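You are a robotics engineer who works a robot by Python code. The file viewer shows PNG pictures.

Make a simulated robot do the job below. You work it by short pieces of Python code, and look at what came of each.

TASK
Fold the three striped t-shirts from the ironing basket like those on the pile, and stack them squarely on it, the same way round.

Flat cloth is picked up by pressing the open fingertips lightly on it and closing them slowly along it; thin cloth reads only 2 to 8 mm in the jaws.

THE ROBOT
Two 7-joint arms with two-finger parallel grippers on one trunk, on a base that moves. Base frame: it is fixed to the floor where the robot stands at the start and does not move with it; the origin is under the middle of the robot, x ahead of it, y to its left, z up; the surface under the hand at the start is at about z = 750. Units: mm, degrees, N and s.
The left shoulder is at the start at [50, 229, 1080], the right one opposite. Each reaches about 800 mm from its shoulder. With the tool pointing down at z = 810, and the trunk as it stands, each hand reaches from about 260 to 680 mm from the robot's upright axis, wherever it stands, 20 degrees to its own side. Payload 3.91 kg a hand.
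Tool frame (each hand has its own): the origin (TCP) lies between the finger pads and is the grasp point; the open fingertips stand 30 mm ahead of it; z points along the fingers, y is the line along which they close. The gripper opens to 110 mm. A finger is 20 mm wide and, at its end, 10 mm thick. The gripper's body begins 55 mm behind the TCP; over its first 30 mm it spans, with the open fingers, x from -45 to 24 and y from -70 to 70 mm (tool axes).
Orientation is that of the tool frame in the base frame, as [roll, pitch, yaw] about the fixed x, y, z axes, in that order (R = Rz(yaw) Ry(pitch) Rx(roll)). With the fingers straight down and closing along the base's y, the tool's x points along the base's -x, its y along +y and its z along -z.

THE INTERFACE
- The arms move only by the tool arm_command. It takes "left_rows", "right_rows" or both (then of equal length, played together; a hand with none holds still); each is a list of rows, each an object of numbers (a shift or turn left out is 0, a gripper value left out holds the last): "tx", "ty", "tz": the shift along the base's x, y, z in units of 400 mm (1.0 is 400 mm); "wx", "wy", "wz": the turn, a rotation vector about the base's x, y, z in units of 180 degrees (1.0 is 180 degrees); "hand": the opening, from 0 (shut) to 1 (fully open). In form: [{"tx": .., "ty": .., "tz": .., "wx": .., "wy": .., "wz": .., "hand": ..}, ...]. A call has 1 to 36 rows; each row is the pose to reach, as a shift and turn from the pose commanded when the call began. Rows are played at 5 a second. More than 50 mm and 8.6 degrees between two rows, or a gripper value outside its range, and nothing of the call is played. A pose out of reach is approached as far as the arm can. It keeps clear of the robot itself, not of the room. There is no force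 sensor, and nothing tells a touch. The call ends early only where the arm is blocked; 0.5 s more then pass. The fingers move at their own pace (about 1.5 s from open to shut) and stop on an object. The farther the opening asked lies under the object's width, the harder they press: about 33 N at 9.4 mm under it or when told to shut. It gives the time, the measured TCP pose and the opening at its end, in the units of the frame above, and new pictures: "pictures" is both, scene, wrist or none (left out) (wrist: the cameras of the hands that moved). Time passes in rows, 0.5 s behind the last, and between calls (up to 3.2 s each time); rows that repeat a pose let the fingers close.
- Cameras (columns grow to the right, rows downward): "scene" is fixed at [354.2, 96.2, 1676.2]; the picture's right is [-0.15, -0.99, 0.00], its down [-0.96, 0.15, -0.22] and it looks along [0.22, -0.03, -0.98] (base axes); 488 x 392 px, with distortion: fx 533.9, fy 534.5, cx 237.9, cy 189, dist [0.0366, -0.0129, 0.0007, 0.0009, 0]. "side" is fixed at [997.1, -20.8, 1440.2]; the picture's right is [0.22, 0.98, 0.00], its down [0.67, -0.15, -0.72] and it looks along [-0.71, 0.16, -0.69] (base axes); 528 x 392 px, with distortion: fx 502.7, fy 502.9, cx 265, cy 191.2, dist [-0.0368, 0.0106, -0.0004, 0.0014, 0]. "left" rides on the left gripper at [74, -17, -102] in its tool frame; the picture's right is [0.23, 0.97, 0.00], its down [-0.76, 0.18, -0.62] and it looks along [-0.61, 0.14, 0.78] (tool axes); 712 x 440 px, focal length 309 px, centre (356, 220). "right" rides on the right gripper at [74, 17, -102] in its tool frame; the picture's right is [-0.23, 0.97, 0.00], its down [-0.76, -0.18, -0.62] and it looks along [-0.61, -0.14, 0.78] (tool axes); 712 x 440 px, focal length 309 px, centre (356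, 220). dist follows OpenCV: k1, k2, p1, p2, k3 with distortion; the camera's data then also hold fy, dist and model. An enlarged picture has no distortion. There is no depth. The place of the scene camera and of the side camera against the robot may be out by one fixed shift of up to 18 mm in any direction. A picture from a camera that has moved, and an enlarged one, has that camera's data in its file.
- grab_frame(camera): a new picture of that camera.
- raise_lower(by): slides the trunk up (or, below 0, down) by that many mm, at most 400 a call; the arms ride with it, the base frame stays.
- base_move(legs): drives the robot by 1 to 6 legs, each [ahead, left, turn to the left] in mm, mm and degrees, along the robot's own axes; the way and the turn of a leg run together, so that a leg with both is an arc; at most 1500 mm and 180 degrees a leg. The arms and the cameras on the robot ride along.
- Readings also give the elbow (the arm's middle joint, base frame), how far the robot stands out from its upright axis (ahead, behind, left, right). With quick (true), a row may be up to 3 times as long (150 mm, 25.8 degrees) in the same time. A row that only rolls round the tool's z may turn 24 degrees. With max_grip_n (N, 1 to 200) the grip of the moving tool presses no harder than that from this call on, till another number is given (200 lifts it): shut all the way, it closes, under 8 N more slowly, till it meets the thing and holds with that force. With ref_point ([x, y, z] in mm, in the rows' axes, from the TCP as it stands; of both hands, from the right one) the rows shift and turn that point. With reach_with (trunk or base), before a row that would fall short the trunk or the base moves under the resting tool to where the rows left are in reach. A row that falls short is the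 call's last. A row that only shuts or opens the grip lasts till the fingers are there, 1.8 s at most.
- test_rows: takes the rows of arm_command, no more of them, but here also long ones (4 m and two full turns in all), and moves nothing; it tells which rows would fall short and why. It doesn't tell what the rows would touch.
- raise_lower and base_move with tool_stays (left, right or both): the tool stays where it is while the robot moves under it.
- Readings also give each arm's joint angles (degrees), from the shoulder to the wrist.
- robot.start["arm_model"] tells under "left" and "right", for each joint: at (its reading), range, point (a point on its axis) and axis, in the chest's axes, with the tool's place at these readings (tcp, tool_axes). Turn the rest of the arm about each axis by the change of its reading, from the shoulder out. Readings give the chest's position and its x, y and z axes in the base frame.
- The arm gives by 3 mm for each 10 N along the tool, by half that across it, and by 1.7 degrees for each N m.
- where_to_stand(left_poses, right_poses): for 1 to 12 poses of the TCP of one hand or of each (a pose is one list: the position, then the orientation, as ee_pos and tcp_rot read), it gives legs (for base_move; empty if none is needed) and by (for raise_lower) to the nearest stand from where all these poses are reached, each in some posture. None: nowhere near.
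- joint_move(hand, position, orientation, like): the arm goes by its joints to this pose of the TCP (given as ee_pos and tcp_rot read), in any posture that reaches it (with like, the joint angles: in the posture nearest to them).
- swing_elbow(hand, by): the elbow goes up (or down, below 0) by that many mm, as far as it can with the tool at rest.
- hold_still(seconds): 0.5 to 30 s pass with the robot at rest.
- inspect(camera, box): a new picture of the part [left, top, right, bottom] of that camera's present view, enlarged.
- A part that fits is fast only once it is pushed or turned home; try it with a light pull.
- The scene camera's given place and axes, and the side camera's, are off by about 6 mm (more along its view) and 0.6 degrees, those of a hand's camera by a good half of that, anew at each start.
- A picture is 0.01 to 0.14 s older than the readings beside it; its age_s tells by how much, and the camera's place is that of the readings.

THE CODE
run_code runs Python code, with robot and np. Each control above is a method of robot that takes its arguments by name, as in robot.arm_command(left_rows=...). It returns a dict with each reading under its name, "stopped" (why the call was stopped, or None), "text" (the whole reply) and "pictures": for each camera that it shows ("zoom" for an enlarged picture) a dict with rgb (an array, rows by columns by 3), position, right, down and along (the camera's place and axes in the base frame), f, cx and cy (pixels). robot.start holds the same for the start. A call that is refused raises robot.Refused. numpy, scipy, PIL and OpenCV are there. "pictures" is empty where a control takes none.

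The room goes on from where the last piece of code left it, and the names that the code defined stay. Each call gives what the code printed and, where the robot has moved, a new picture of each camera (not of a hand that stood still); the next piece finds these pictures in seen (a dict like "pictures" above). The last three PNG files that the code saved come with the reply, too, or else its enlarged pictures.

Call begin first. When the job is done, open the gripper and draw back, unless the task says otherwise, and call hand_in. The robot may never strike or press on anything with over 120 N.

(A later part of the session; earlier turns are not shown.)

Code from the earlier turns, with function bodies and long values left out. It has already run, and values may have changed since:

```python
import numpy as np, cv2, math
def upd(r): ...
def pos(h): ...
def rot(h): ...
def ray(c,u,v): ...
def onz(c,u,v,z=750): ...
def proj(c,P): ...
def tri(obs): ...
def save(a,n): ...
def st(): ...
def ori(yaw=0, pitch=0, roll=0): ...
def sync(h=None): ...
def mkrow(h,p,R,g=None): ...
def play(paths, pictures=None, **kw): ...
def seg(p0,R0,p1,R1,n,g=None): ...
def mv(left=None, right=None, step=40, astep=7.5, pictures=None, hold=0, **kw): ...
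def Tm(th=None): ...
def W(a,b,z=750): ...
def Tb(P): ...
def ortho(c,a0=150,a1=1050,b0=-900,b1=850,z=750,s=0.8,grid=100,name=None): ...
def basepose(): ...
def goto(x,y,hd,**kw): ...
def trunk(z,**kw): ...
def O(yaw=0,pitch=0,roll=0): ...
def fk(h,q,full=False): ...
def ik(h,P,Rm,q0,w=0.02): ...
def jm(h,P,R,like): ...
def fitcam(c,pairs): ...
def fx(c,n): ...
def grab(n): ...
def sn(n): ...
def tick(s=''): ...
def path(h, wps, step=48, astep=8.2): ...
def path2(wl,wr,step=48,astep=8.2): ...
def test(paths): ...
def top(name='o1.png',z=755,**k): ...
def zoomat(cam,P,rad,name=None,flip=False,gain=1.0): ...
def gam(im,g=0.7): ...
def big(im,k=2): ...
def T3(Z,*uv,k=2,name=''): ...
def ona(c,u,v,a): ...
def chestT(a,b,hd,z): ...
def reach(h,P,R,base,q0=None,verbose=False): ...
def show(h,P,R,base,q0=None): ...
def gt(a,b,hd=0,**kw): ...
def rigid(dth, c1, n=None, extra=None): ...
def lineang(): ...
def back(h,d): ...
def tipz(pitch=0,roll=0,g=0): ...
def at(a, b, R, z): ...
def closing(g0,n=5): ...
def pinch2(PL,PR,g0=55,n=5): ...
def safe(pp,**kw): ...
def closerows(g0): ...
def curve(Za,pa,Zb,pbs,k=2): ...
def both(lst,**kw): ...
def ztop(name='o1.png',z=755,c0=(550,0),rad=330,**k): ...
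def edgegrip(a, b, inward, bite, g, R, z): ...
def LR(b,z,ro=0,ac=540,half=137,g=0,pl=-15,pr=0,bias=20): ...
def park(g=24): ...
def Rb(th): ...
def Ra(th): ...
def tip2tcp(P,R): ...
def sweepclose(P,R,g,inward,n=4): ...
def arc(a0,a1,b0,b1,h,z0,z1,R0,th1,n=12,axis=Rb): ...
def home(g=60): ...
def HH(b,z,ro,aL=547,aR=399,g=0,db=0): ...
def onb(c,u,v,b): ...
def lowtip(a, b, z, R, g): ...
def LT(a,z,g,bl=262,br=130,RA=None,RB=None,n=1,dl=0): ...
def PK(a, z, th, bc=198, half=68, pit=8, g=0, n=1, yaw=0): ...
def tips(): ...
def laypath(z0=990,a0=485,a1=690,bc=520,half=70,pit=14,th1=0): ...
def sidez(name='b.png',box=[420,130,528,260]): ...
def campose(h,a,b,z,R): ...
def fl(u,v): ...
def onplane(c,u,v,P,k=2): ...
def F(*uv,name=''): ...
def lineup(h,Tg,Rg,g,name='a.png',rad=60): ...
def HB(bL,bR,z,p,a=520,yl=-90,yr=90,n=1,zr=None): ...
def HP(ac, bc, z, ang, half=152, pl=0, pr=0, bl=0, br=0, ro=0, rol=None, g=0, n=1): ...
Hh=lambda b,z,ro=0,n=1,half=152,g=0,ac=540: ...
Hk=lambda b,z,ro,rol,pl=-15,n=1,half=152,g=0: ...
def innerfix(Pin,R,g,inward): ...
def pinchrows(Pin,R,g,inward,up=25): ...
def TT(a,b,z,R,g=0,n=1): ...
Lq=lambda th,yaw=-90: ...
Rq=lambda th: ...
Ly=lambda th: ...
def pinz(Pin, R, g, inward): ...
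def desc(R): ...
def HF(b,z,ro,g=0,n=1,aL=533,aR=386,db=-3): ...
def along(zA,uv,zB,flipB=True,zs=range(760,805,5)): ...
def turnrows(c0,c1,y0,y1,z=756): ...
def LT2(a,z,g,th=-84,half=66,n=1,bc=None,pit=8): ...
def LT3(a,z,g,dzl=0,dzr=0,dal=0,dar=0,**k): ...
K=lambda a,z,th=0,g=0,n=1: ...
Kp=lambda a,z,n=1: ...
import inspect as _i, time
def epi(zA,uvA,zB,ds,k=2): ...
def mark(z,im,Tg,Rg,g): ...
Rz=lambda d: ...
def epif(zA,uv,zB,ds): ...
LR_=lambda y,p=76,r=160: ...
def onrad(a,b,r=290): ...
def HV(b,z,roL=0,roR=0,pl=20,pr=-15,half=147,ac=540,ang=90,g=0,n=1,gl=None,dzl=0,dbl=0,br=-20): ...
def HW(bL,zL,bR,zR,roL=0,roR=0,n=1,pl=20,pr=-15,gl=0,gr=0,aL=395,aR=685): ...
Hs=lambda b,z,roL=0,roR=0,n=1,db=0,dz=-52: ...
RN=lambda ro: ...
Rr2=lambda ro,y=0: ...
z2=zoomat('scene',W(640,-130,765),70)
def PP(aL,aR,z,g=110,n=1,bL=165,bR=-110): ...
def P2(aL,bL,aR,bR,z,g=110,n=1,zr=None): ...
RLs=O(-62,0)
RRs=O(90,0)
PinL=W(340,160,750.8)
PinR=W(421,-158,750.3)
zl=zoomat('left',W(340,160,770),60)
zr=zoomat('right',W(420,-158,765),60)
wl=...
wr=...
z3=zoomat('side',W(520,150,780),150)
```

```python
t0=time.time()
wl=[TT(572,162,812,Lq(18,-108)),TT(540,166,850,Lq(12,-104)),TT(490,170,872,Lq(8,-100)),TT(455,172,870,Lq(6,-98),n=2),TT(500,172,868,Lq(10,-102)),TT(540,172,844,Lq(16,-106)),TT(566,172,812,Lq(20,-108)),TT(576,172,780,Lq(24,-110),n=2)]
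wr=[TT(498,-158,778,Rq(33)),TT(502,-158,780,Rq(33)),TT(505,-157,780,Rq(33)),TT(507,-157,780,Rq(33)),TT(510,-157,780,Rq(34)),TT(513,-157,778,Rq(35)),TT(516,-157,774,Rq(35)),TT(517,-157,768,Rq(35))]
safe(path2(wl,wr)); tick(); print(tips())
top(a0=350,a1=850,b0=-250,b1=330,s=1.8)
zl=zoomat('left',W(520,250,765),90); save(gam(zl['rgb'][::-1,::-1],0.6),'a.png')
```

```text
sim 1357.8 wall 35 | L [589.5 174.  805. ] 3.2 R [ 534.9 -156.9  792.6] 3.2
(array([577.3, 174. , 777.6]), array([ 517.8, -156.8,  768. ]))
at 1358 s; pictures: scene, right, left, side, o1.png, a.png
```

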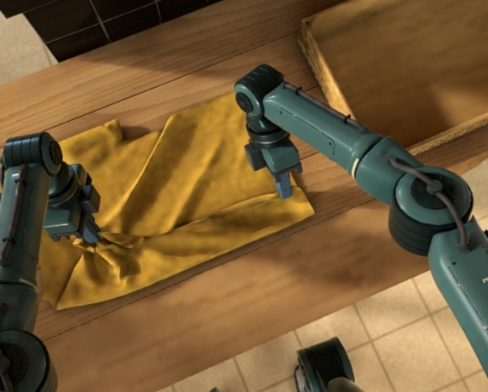

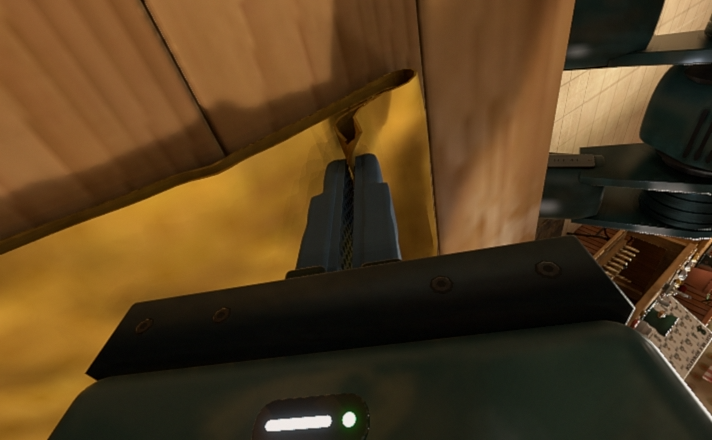

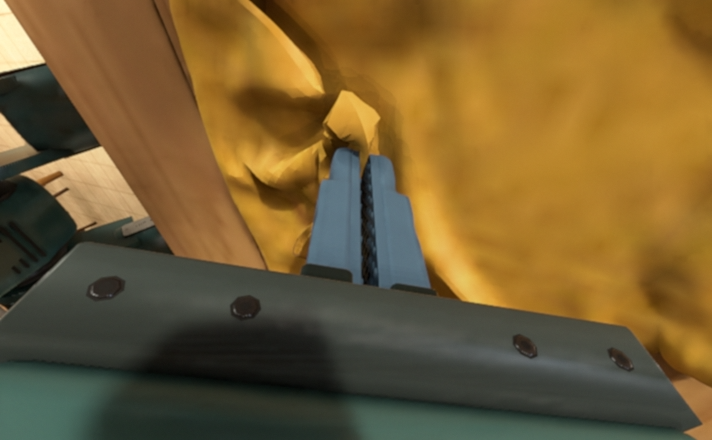

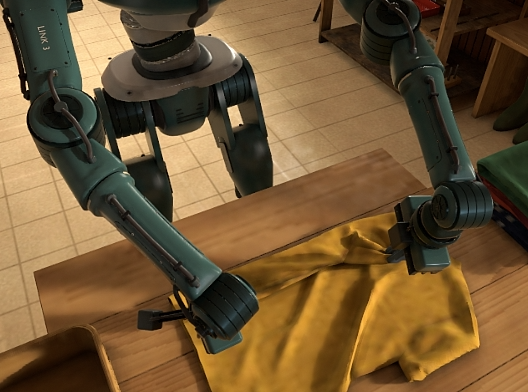

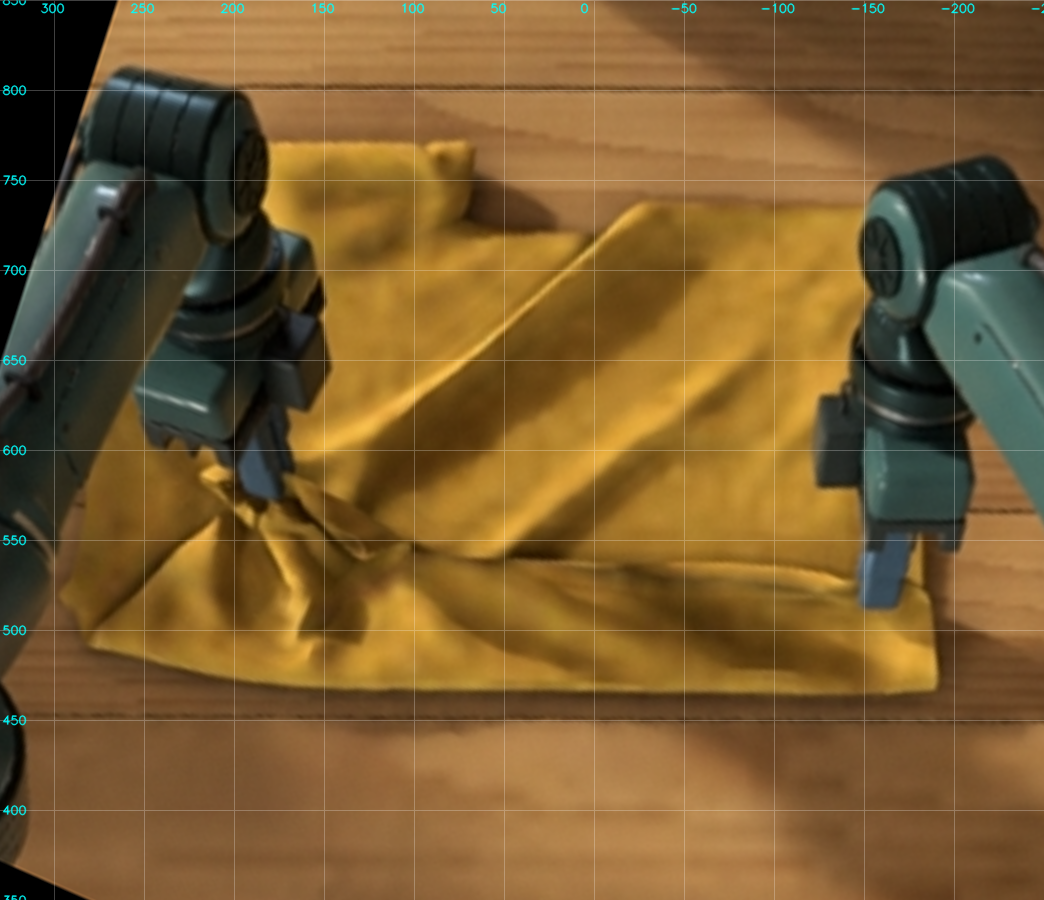

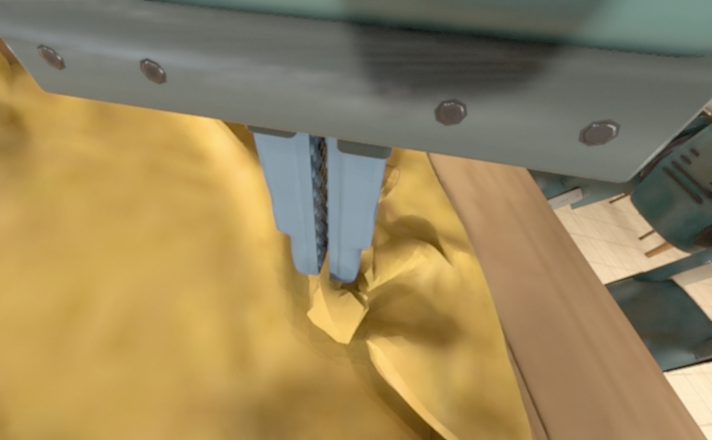

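```python
t0=time.time()
wl=[TT(590,168,785,Lq(24,-110)),TT(592,168,778,Lq(24,-110)),TT(594,168,779,Lq(24,-110),14),TT(600,168,783,Lq(24,-110),22),TT(612,168,798,Lq(20,-108),24),TT(615,185,845,Lq(10,-100),30),TT(540,330,960,O(-75,0),40),TT(430,440,1020,O(-50,0),40)]
wr=[TT(519,-157,768,Rq(35)),TT(520,-157,767,Rq(35)),TT(522,-157,769,Rq(35),14),TT(528,-157,772,Rq(35),20),TT(544,-157,786,Rq(30),22),TT(555,-162,830,Rq(20),30),TT(480,-260,950,O(60,0),40),TT(400,-340,1020,O(30,0),40)]
safe(path2(wl,wr)); tick()
top(a0=400,a1=850,b0=-230,b1=330,s=1.8)
z3=zoomat('side',W(540,190,770),100); save(big(gam(z3['rgb'],0.7),2),'a.png')
z2=zoomat('scene',W(540,190,770),100); save(big(gam(z2['rgb'],0.7),2),'b.png'); Z=[z2,z3]
```

```text
Traceback (most recent call last):
  File "code298", line 4, in <module>
    safe(path2(wl,wr)); tick()
    ~~~~^^^^^^^^^^^^^^
  File "code52", line 6, in safe
    if 'short' in tx: raise RuntimeError('NOT PLAYED: '+tx)
                      ^^^^^^^^^^^^^^^^^^^^^^^^^^^^^^^^^^^^^
RuntimeError: NOT PLAYED: left hand would fall short: row 1, 2, 3, 4, 5 (row 1: the arm is stretched; short by 7.0 mm and 0.0 degrees; another posture of the arm reaches the last pose; with reach_with the robot looks for a place from which the rows are in reach)
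at 1358 s; pictures: scene, side
```

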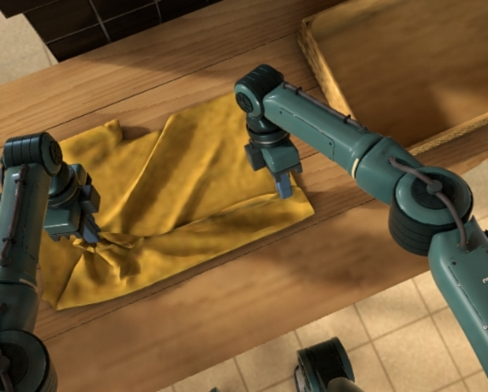

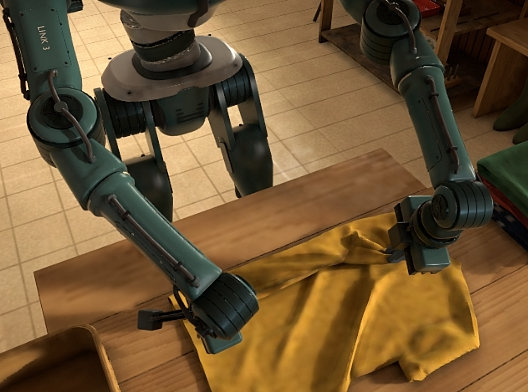

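```python
t0=time.time()
gt(72,10,0,tool_stays='both'); trunk(1150,tool_stays='both')
wl=[TT(586,170,785,Lq(20,-110)),TT(588,170,778,Lq(20,-110)),TT(590,170,779,Lq(20,-110),14),TT(596,170,783,Lq(20,-110),22),TT(606,170,798,Lq(16,-108),24),TT(608,185,845,Lq(8,-100),30),TT(540,330,960,O(-75,0),40),TT(450,440,1020,O(-50,0),40)]
wr=[TT(519,-157,768,Rq(35)),TT(520,-157,767,Rq(35)),TT(522,-157,769,Rq(35),14),TT(528,-157,772,Rq(35),20),TT(544,-157,786,Rq(30),22),TT(555,-162,830,Rq(20),30),TT(480,-260,950,O(60,0),40),TT(420,-340,1020,O(30,0),40)]
safe(path2(wl,wr)); tick()
top(a0=400,a1=850,b0=-230,b1=330,s=1.8)
z3=zoomat('side',W(540,190,770),100); save(big(gam(z3['rgb'],0.7),2),'a.png')
z2=zoomat('scene',W(540,190,770),100); save(big(gam(z2['rgb'],0.7),2),'b.png'); Z=[z2,z3]
```

```text
base [64.  24.7 14.9] table [68.2  7.3]
 sim 1364.2 wall 49 | L [ 453.   439.2 1048. ] 40.1 R [ 423.5 -341.7 1050.4] 40.4
at 1364 s; pictures: scene, right, left, side, o1.png, a.png, b.png
```

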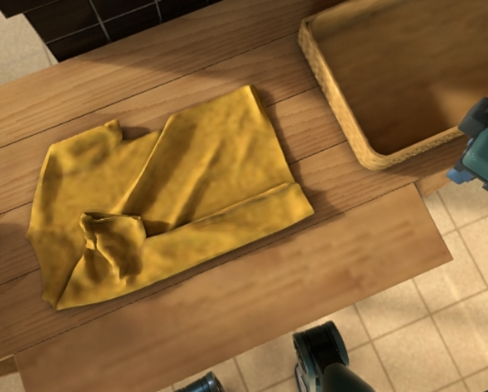

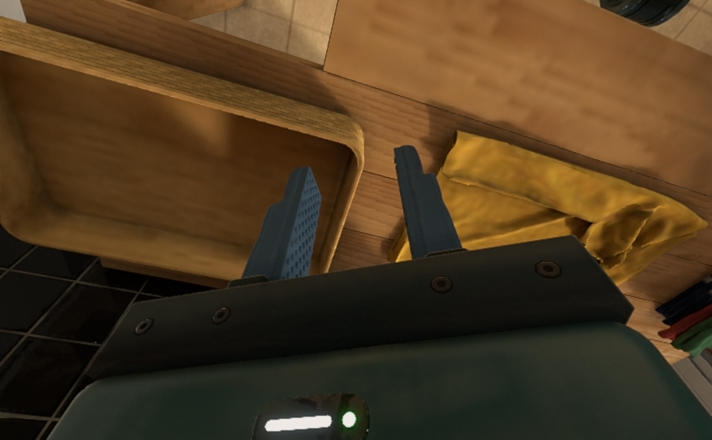

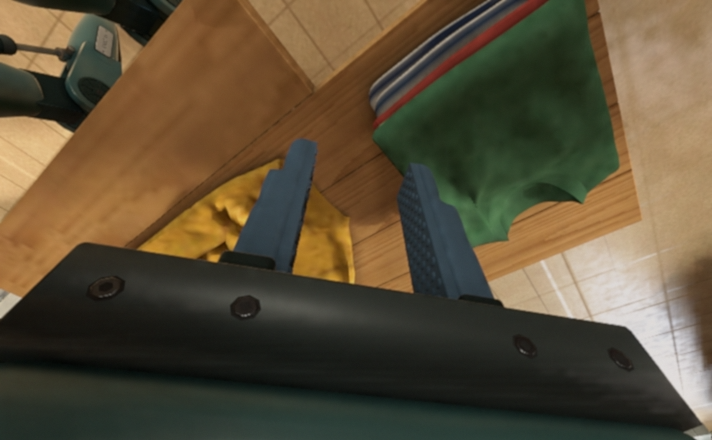

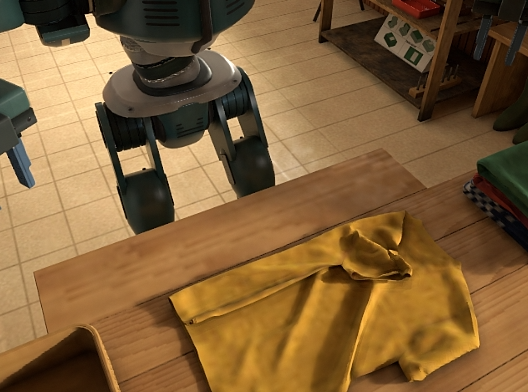

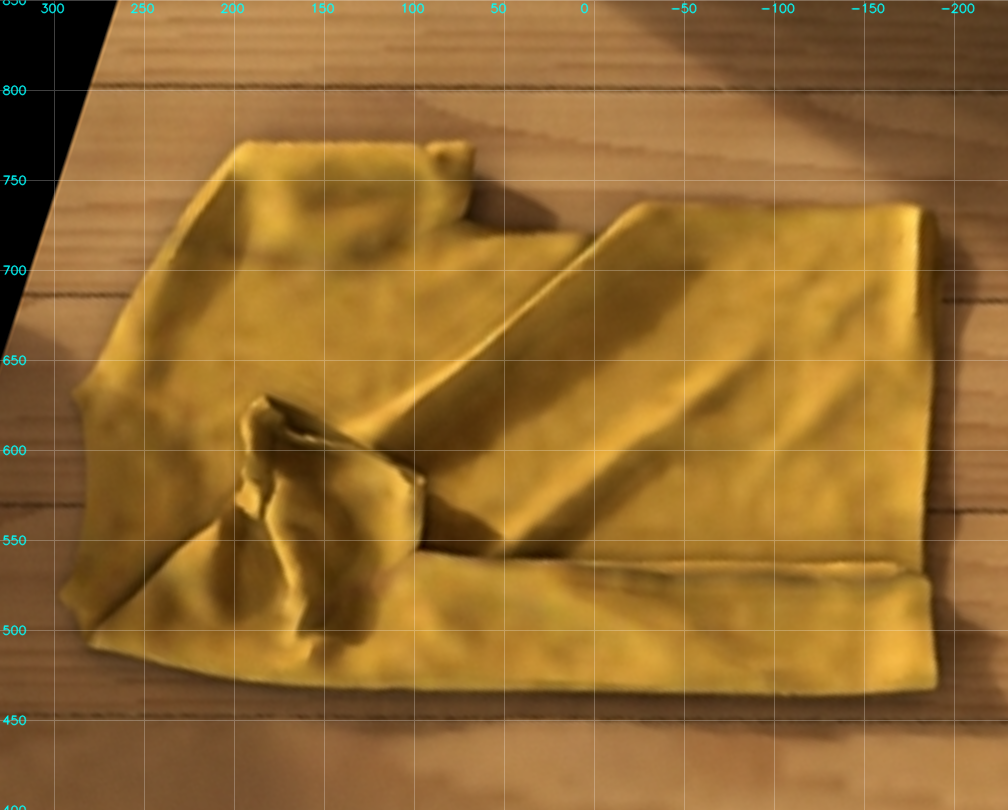

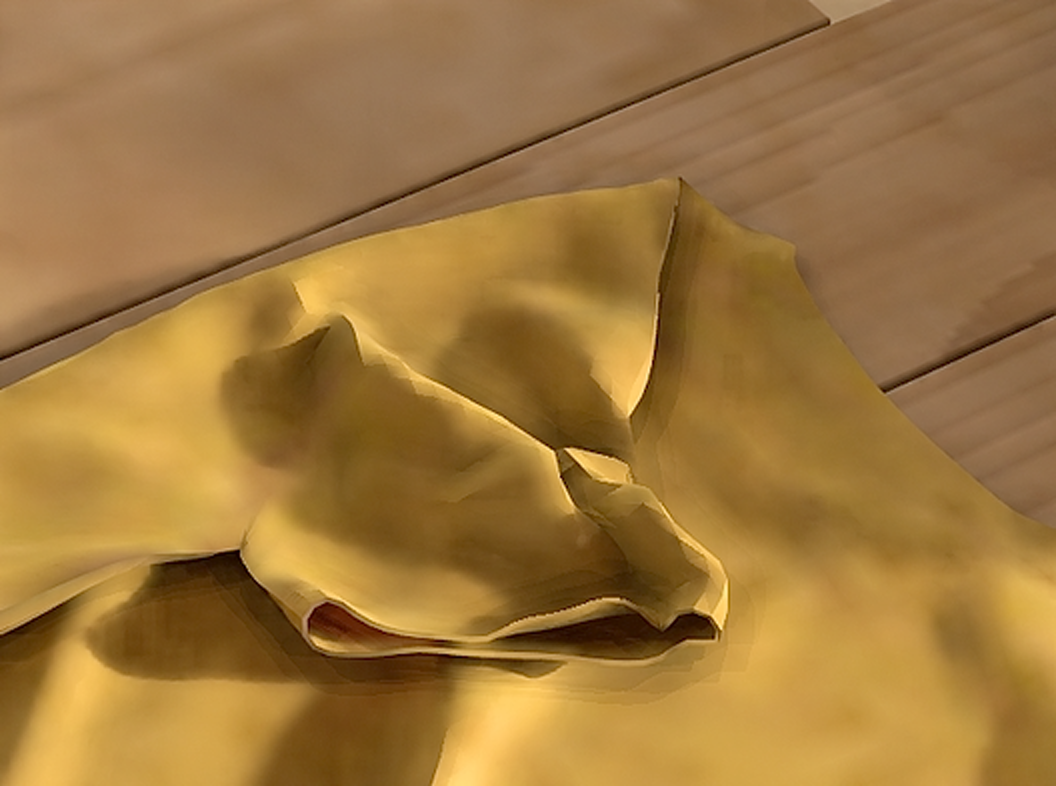

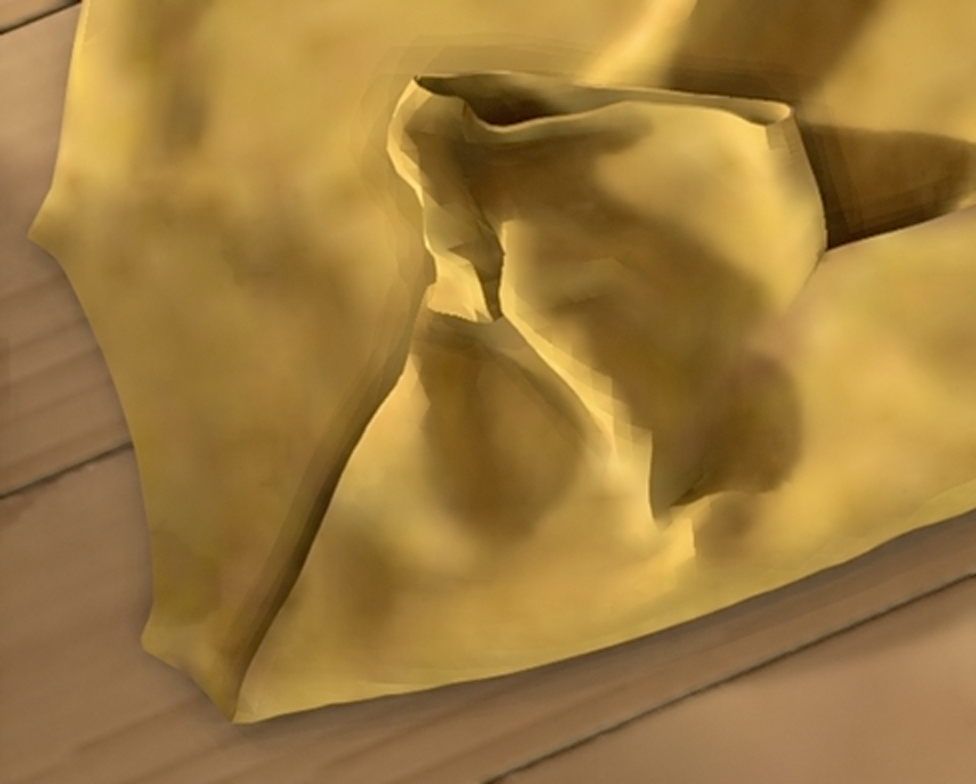

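```python
t0=time.time()
T3(Z,(330,480),(657,320),name='edge'); T3(Z,(235,720),(680,178),name='fold'); T3(Z,(142,648),(795,247),name='neck near')
Rg=O(-45,0); Pin=W(513,229,757)
wl=[TT(500,300,900,Rg,36)]+pinchrows(Pin,Rg,36,225,up=45)+[TT(512,230,772,Rg,0,2),TT(500,234,774,Rg,0,2),TT(486,238,770,Rg,0,2)]
safe({'left':path('left',wl)}); tick()
z3=zoomat('side',W(510,240,770),70); save(big(gam(z3['rgb'],0.7),2),'a.png')
zl=zoomat('left',W(500,265,760),60); save(gam(zl['rgb'][::-1,::-1],0.6),'b.png')
save(gam(ortho(zl,430,570,200,330,z=757,s=4,grid=20),0.6),'c.png')
```

```text
edge [535.9 234.4 771.7] [0.4 0.4]
fold [491.  280.  762.1] [1.3 1.3]
neck near [519.2 299.4 751.3] [1.5 1.5]
 sim 1369.0 wall 27 | L [486.8 237.9 798.2] 2.4 R [ 423.3 -341.7 1050.6] 40.4
at 1369 s; pictures: scene, left, side, a.png, b.png, c.png
```

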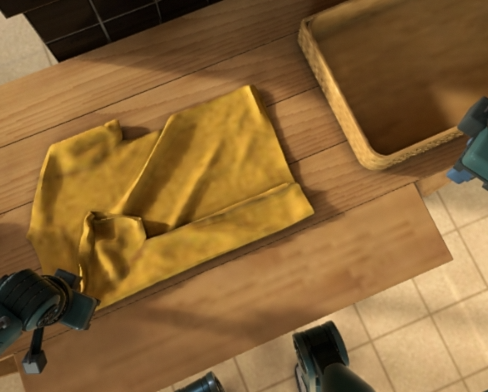

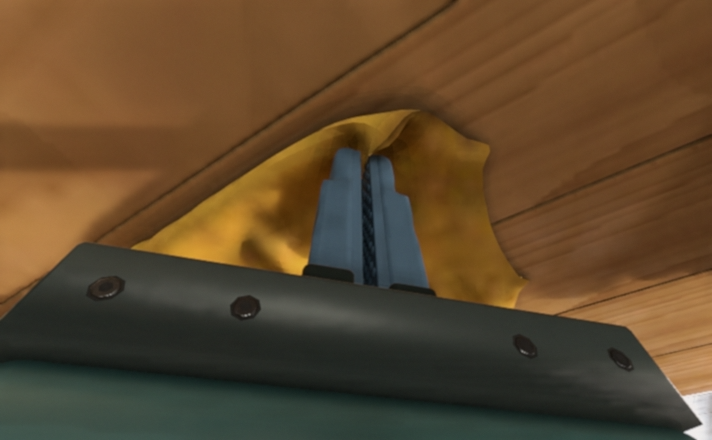

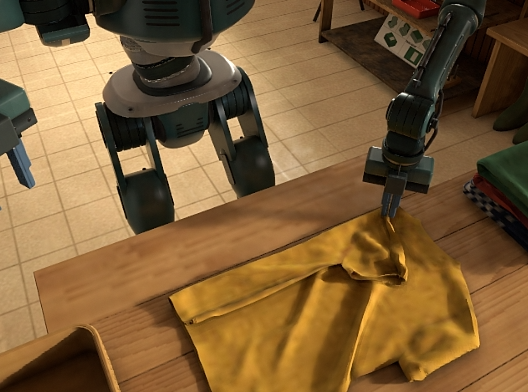

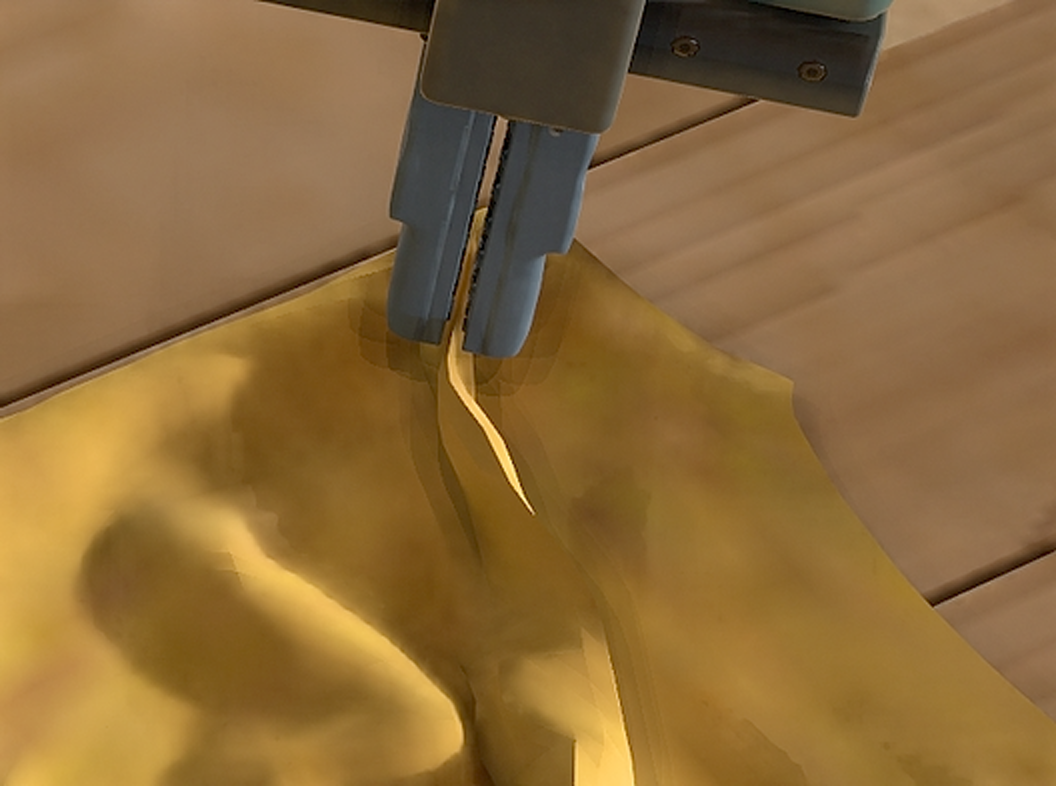

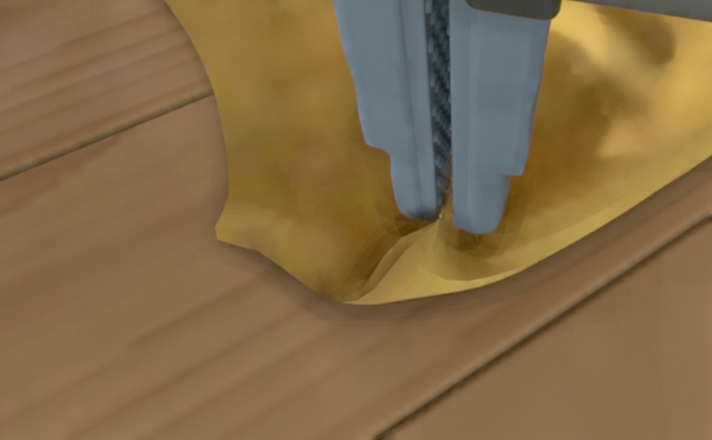

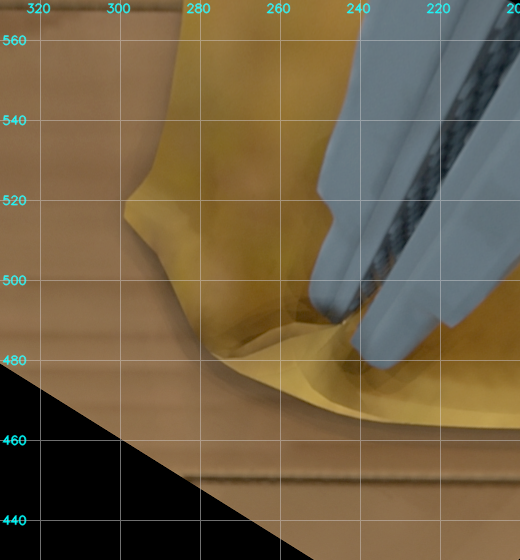

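```python
t0=time.time()
wl=[TT(491,246,768,Rg,0,2),TT(492,246,768,Rg,14),TT(495,248,772,Rg,24),TT(498,250,800,Rg,26),TT(500,300,900,Rg,40),TT(450,440,1020,O(-50,0),60)]
safe({'left':path('left',wl)}); trunk(1175); gt(10,10,0); tick()
top(a0=400,a1=850,b0=-230,b1=330,s=1.8)
```

```text
base [ 7.5 13.6 15.2] table [10.8 11.2]
 sim 1374.2 wall 18 | L [ 392.4  444.4 1069.5] 60.0 R [ 365.6 -338.9 1070.9] 40.4
at 1374 s; pictures: scene, right, left, side, o1.png
```

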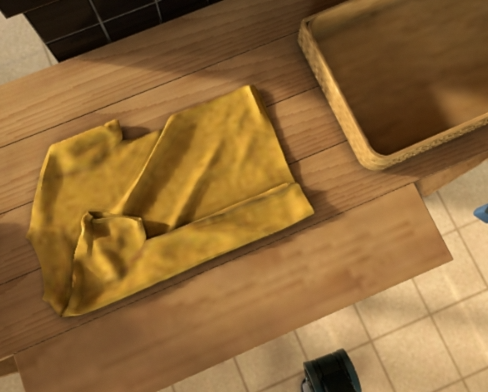

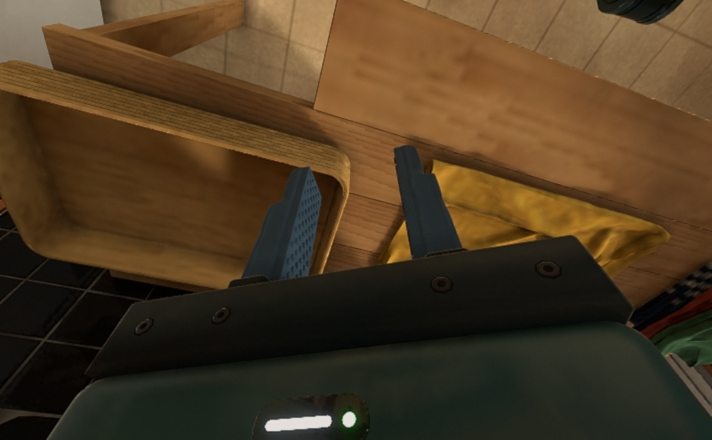

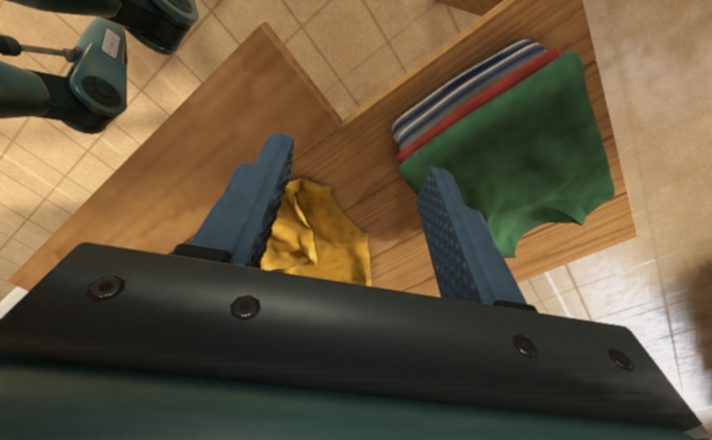

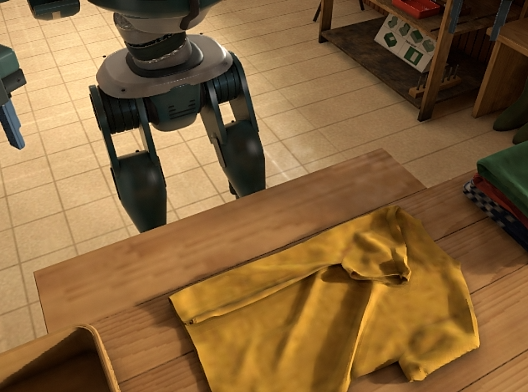

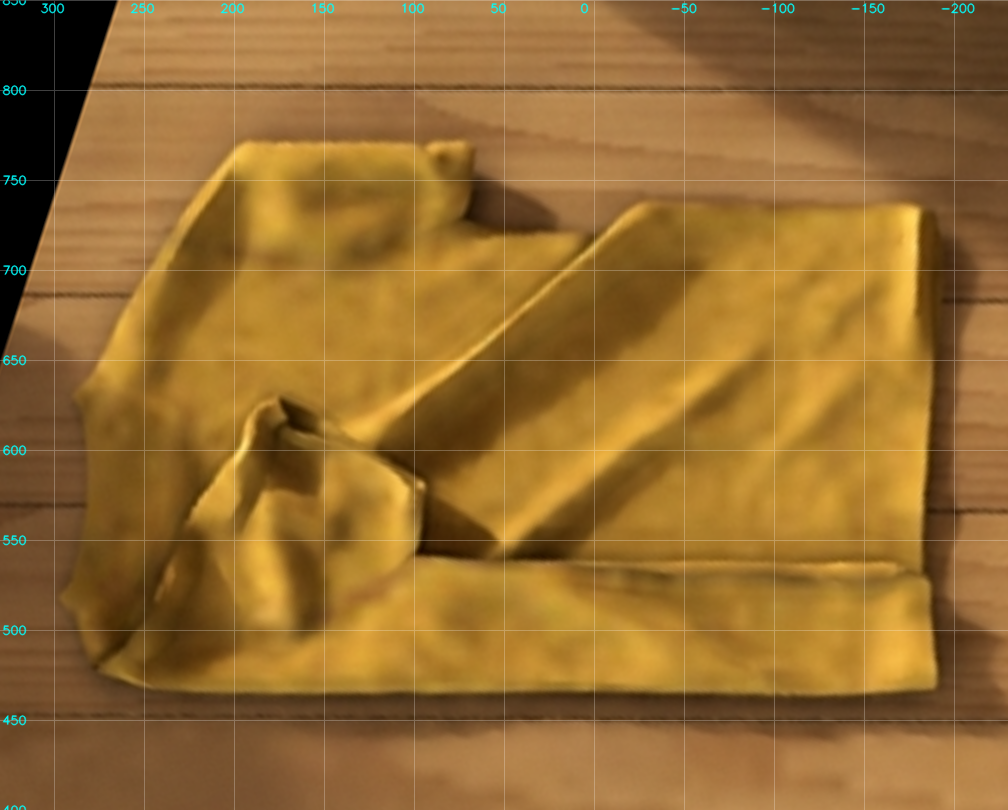

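```python
t0=time.time()
A=O(-5,0); B=O(5,0)
safe(both([P2(497,172,497,-100,900),P2(497,172,497,-100,795),P2(497,172,497,-100,753.5,n=3,zr=753)])); print(tips())
safe(both([P2(435,172,435,-100,753.5,n=3,zr=753),P2(372,172,372,-100,753.5,n=3,zr=753),P2(372,172,372,-100,753.5,zr=753)])); print(tips()); tick()
z3=zoomat('side',W(650,130,760),110); save(big(gam(z3['rgb'],0.6),2),'b.png')
top(a0=300,a1=800,b0=-230,b1=330,s=1.8)
```

```text
(array([499.9, 169.9, 754.5]), array([ 496.1, -102.1,  754.4]))
(array([373.3, 169.5, 755.7]), array([374.4, -99. , 754.5]))
 sim 1379.7 wall 35 | L [373.  169.5 785.7] 110.0 R [374.2 -99.  784.5] 109.9
at 1380 s; pictures: scene, right, left, side, b.png, o1.png
```

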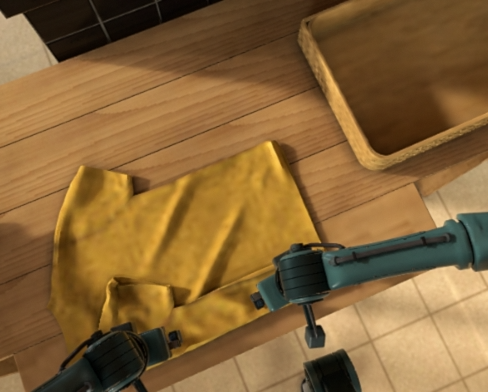

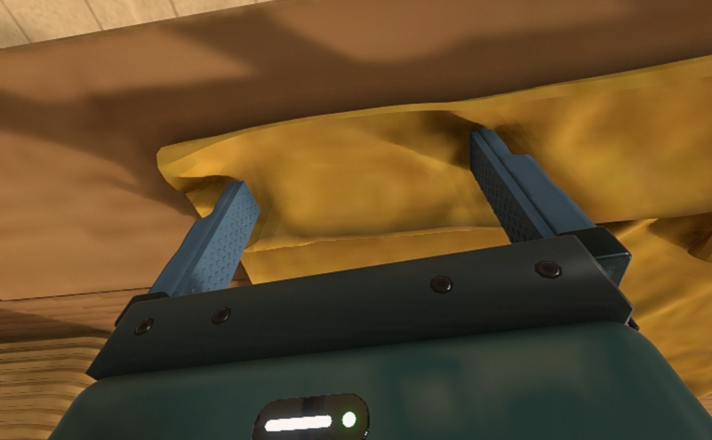

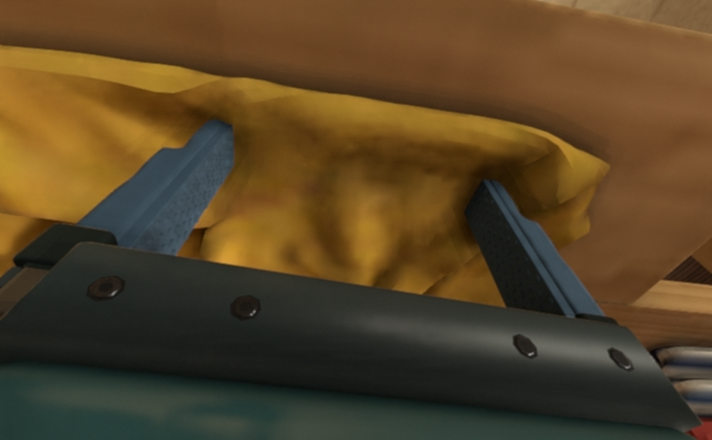

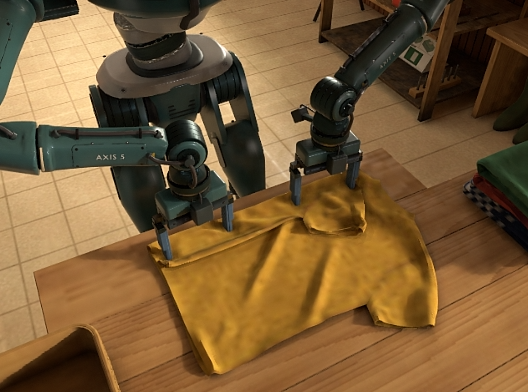

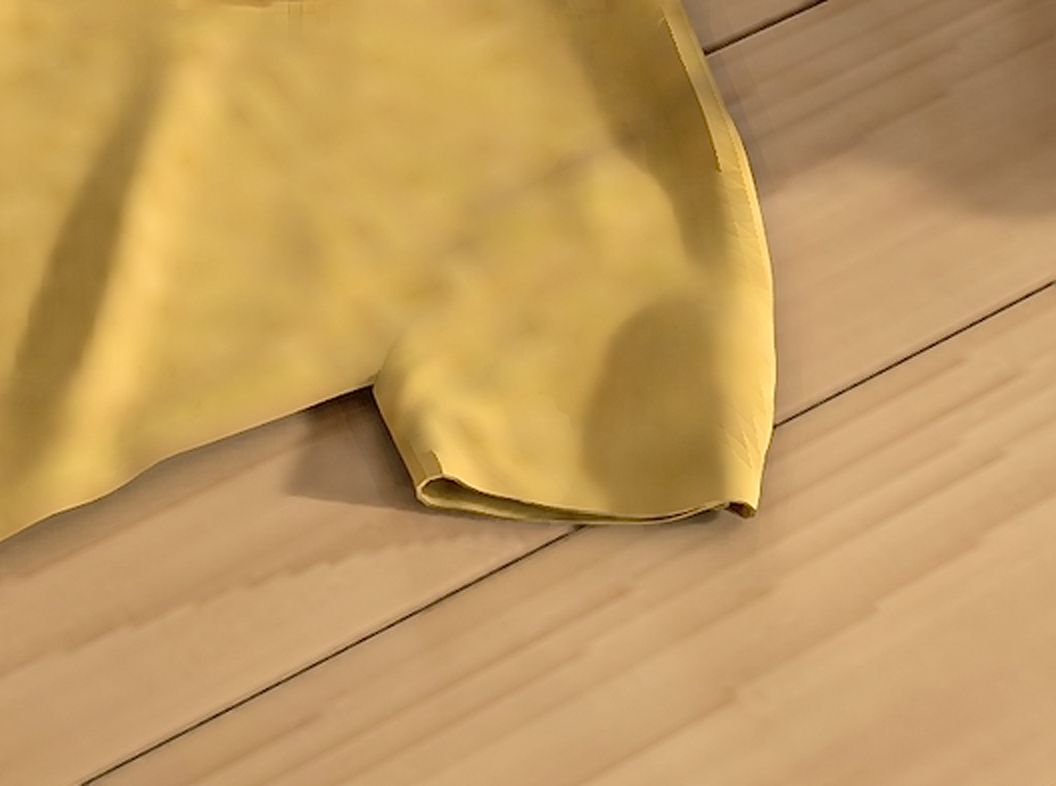

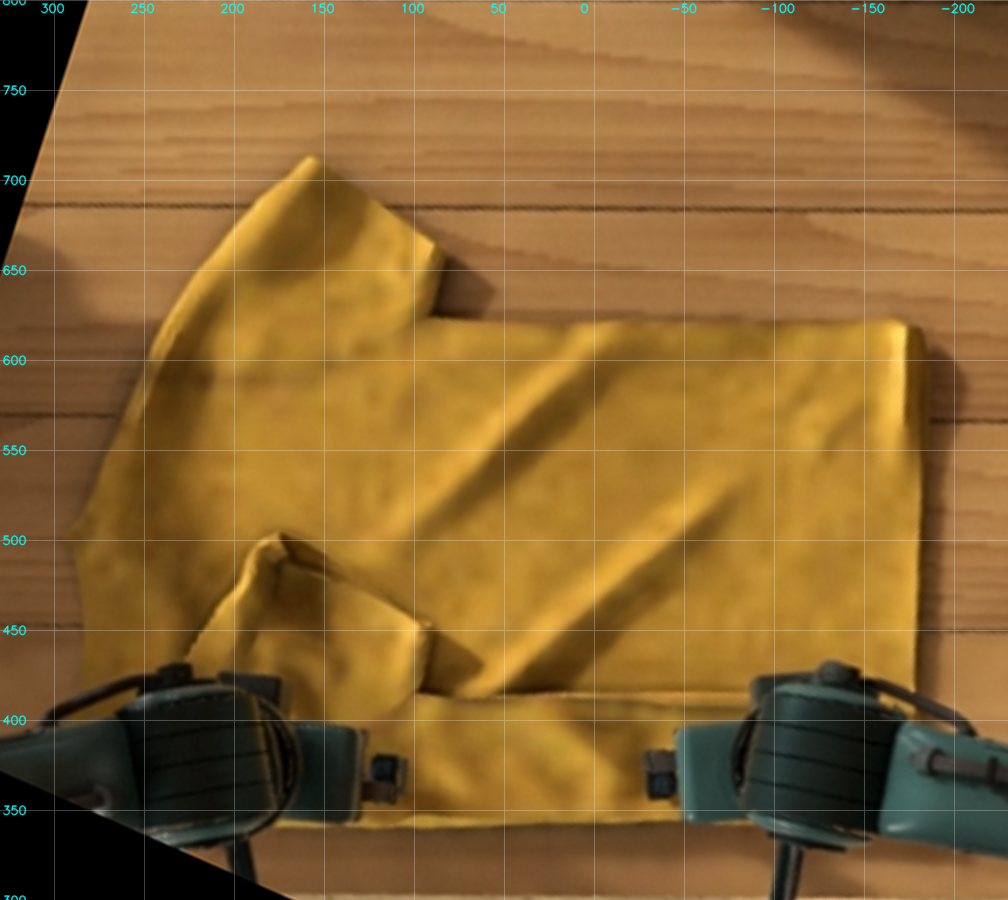

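```python
t0=time.time()
Rs=O(-20,18)
wl=[TT(372,172,800,A,110),TT(480,170,840,O(-12,10),60),TT(590,150,800,Rs,60),TT(590,150,753.8,Rs,60,3),TT(598,159,753.8,Rs,60,3),TT(601,163,753.8,Rs,60,2),TT(601,163,800,Rs,60)]
pp={'left':path('left',wl)}; test(pp); safe(pp)
safe(both([(TT(540,280,930,O(-40,5),40),TT(372,-100,830,B,110)),(TT(420,440,1020,O(-50,0),40),TT(380,-330,1000,O(30,0),40))])); tick()
top(a0=300,a1=800,b0=-230,b1=330,s=1.8)
```

```text
every row is in reach
 sim 1386.3 wall 43 | L [ 418.5  440.8 1046.5] 39.9 R [ 380.  -330.6 1031.2] 39.6
at 1386 s; pictures: scene, right, left, side, o1.png
```

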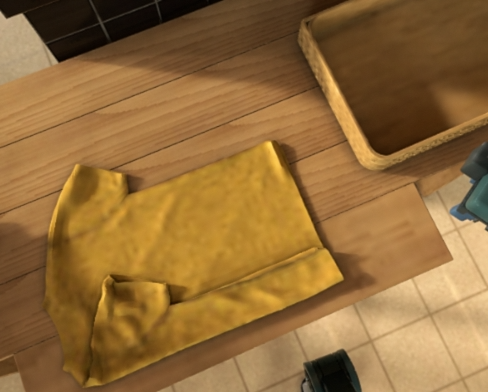

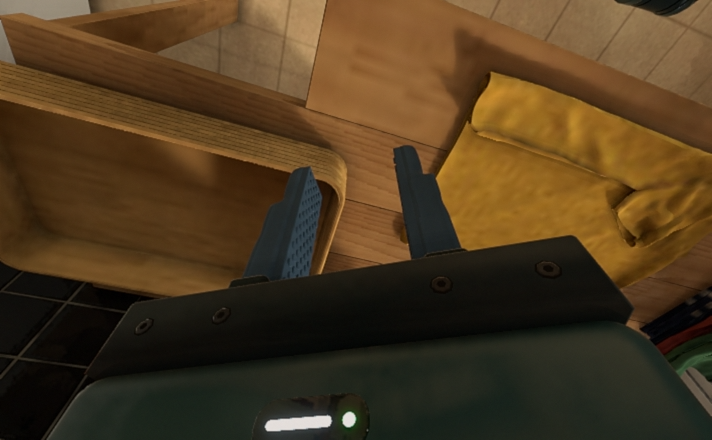

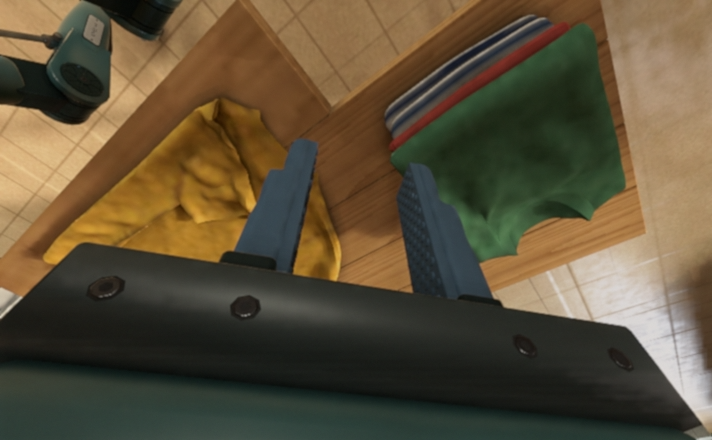

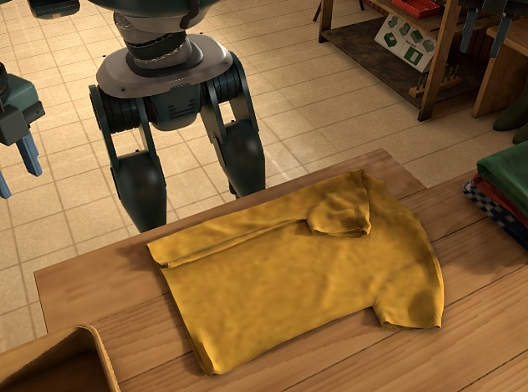

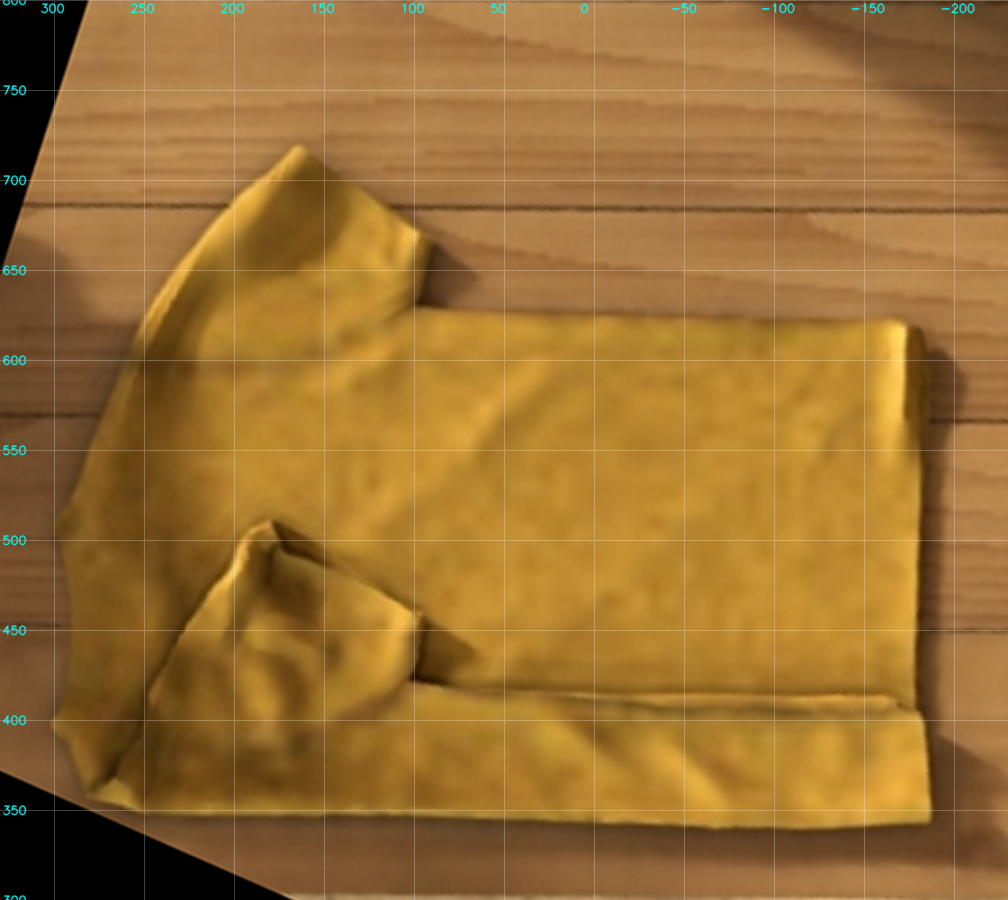

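```python
t0=time.time()
gt(74,10,0); trunk(1120)
RLs=Rb(-2)*O(-90,0); RRs=O(90,0)
PinL=W(694,161,751.0); PinR=W(597,-158,750.5)
wl=[(innerfix(PinL,RLs,34,180)+[0,0,70],RLs,34)]+pinchrows(PinL,RLs,34,180)+[TT(694,161,770,RLs,0,2)]
wr=[(innerfix(PinR,RRs,40,180)+[0,0,70],RRs,40)]+pinchrows(PinR,RRs,40,180)+[TT(598,-158,760,RRs,0,2)]
pp=path2([(W(560,260,950),O(-75,0),34)]+wl[:1],[(W(520,-200,950),O(70,0),40)]+wr[:1]); safe(pp)
pp=path2(wl[1:],wr[1:]); safe(pp); tick(); print(tips())
zl=zoomat('left',W(694,161,768),60); zr=zoomat('right',W(598,-158,762),60)
save(np.vstack([gam(zl['rgb'][::-1,::-1],0.6),gam(zr['rgb'][::-1,::-1],0.6)]),'a.png')
```

```text
base [73.7 26.  14.9] table [77.9  6. ]
 sim 1395.3 wall 48 | L [694.7 161.5 801. ] 2.3 R [ 596.7 -157.6  791.2] 3.1
(array([695.7, 161.5, 771. ]), array([ 596.8, -157.6,  761.2]))
at 1395 s; pictures: scene, right, left, side, a.png
```

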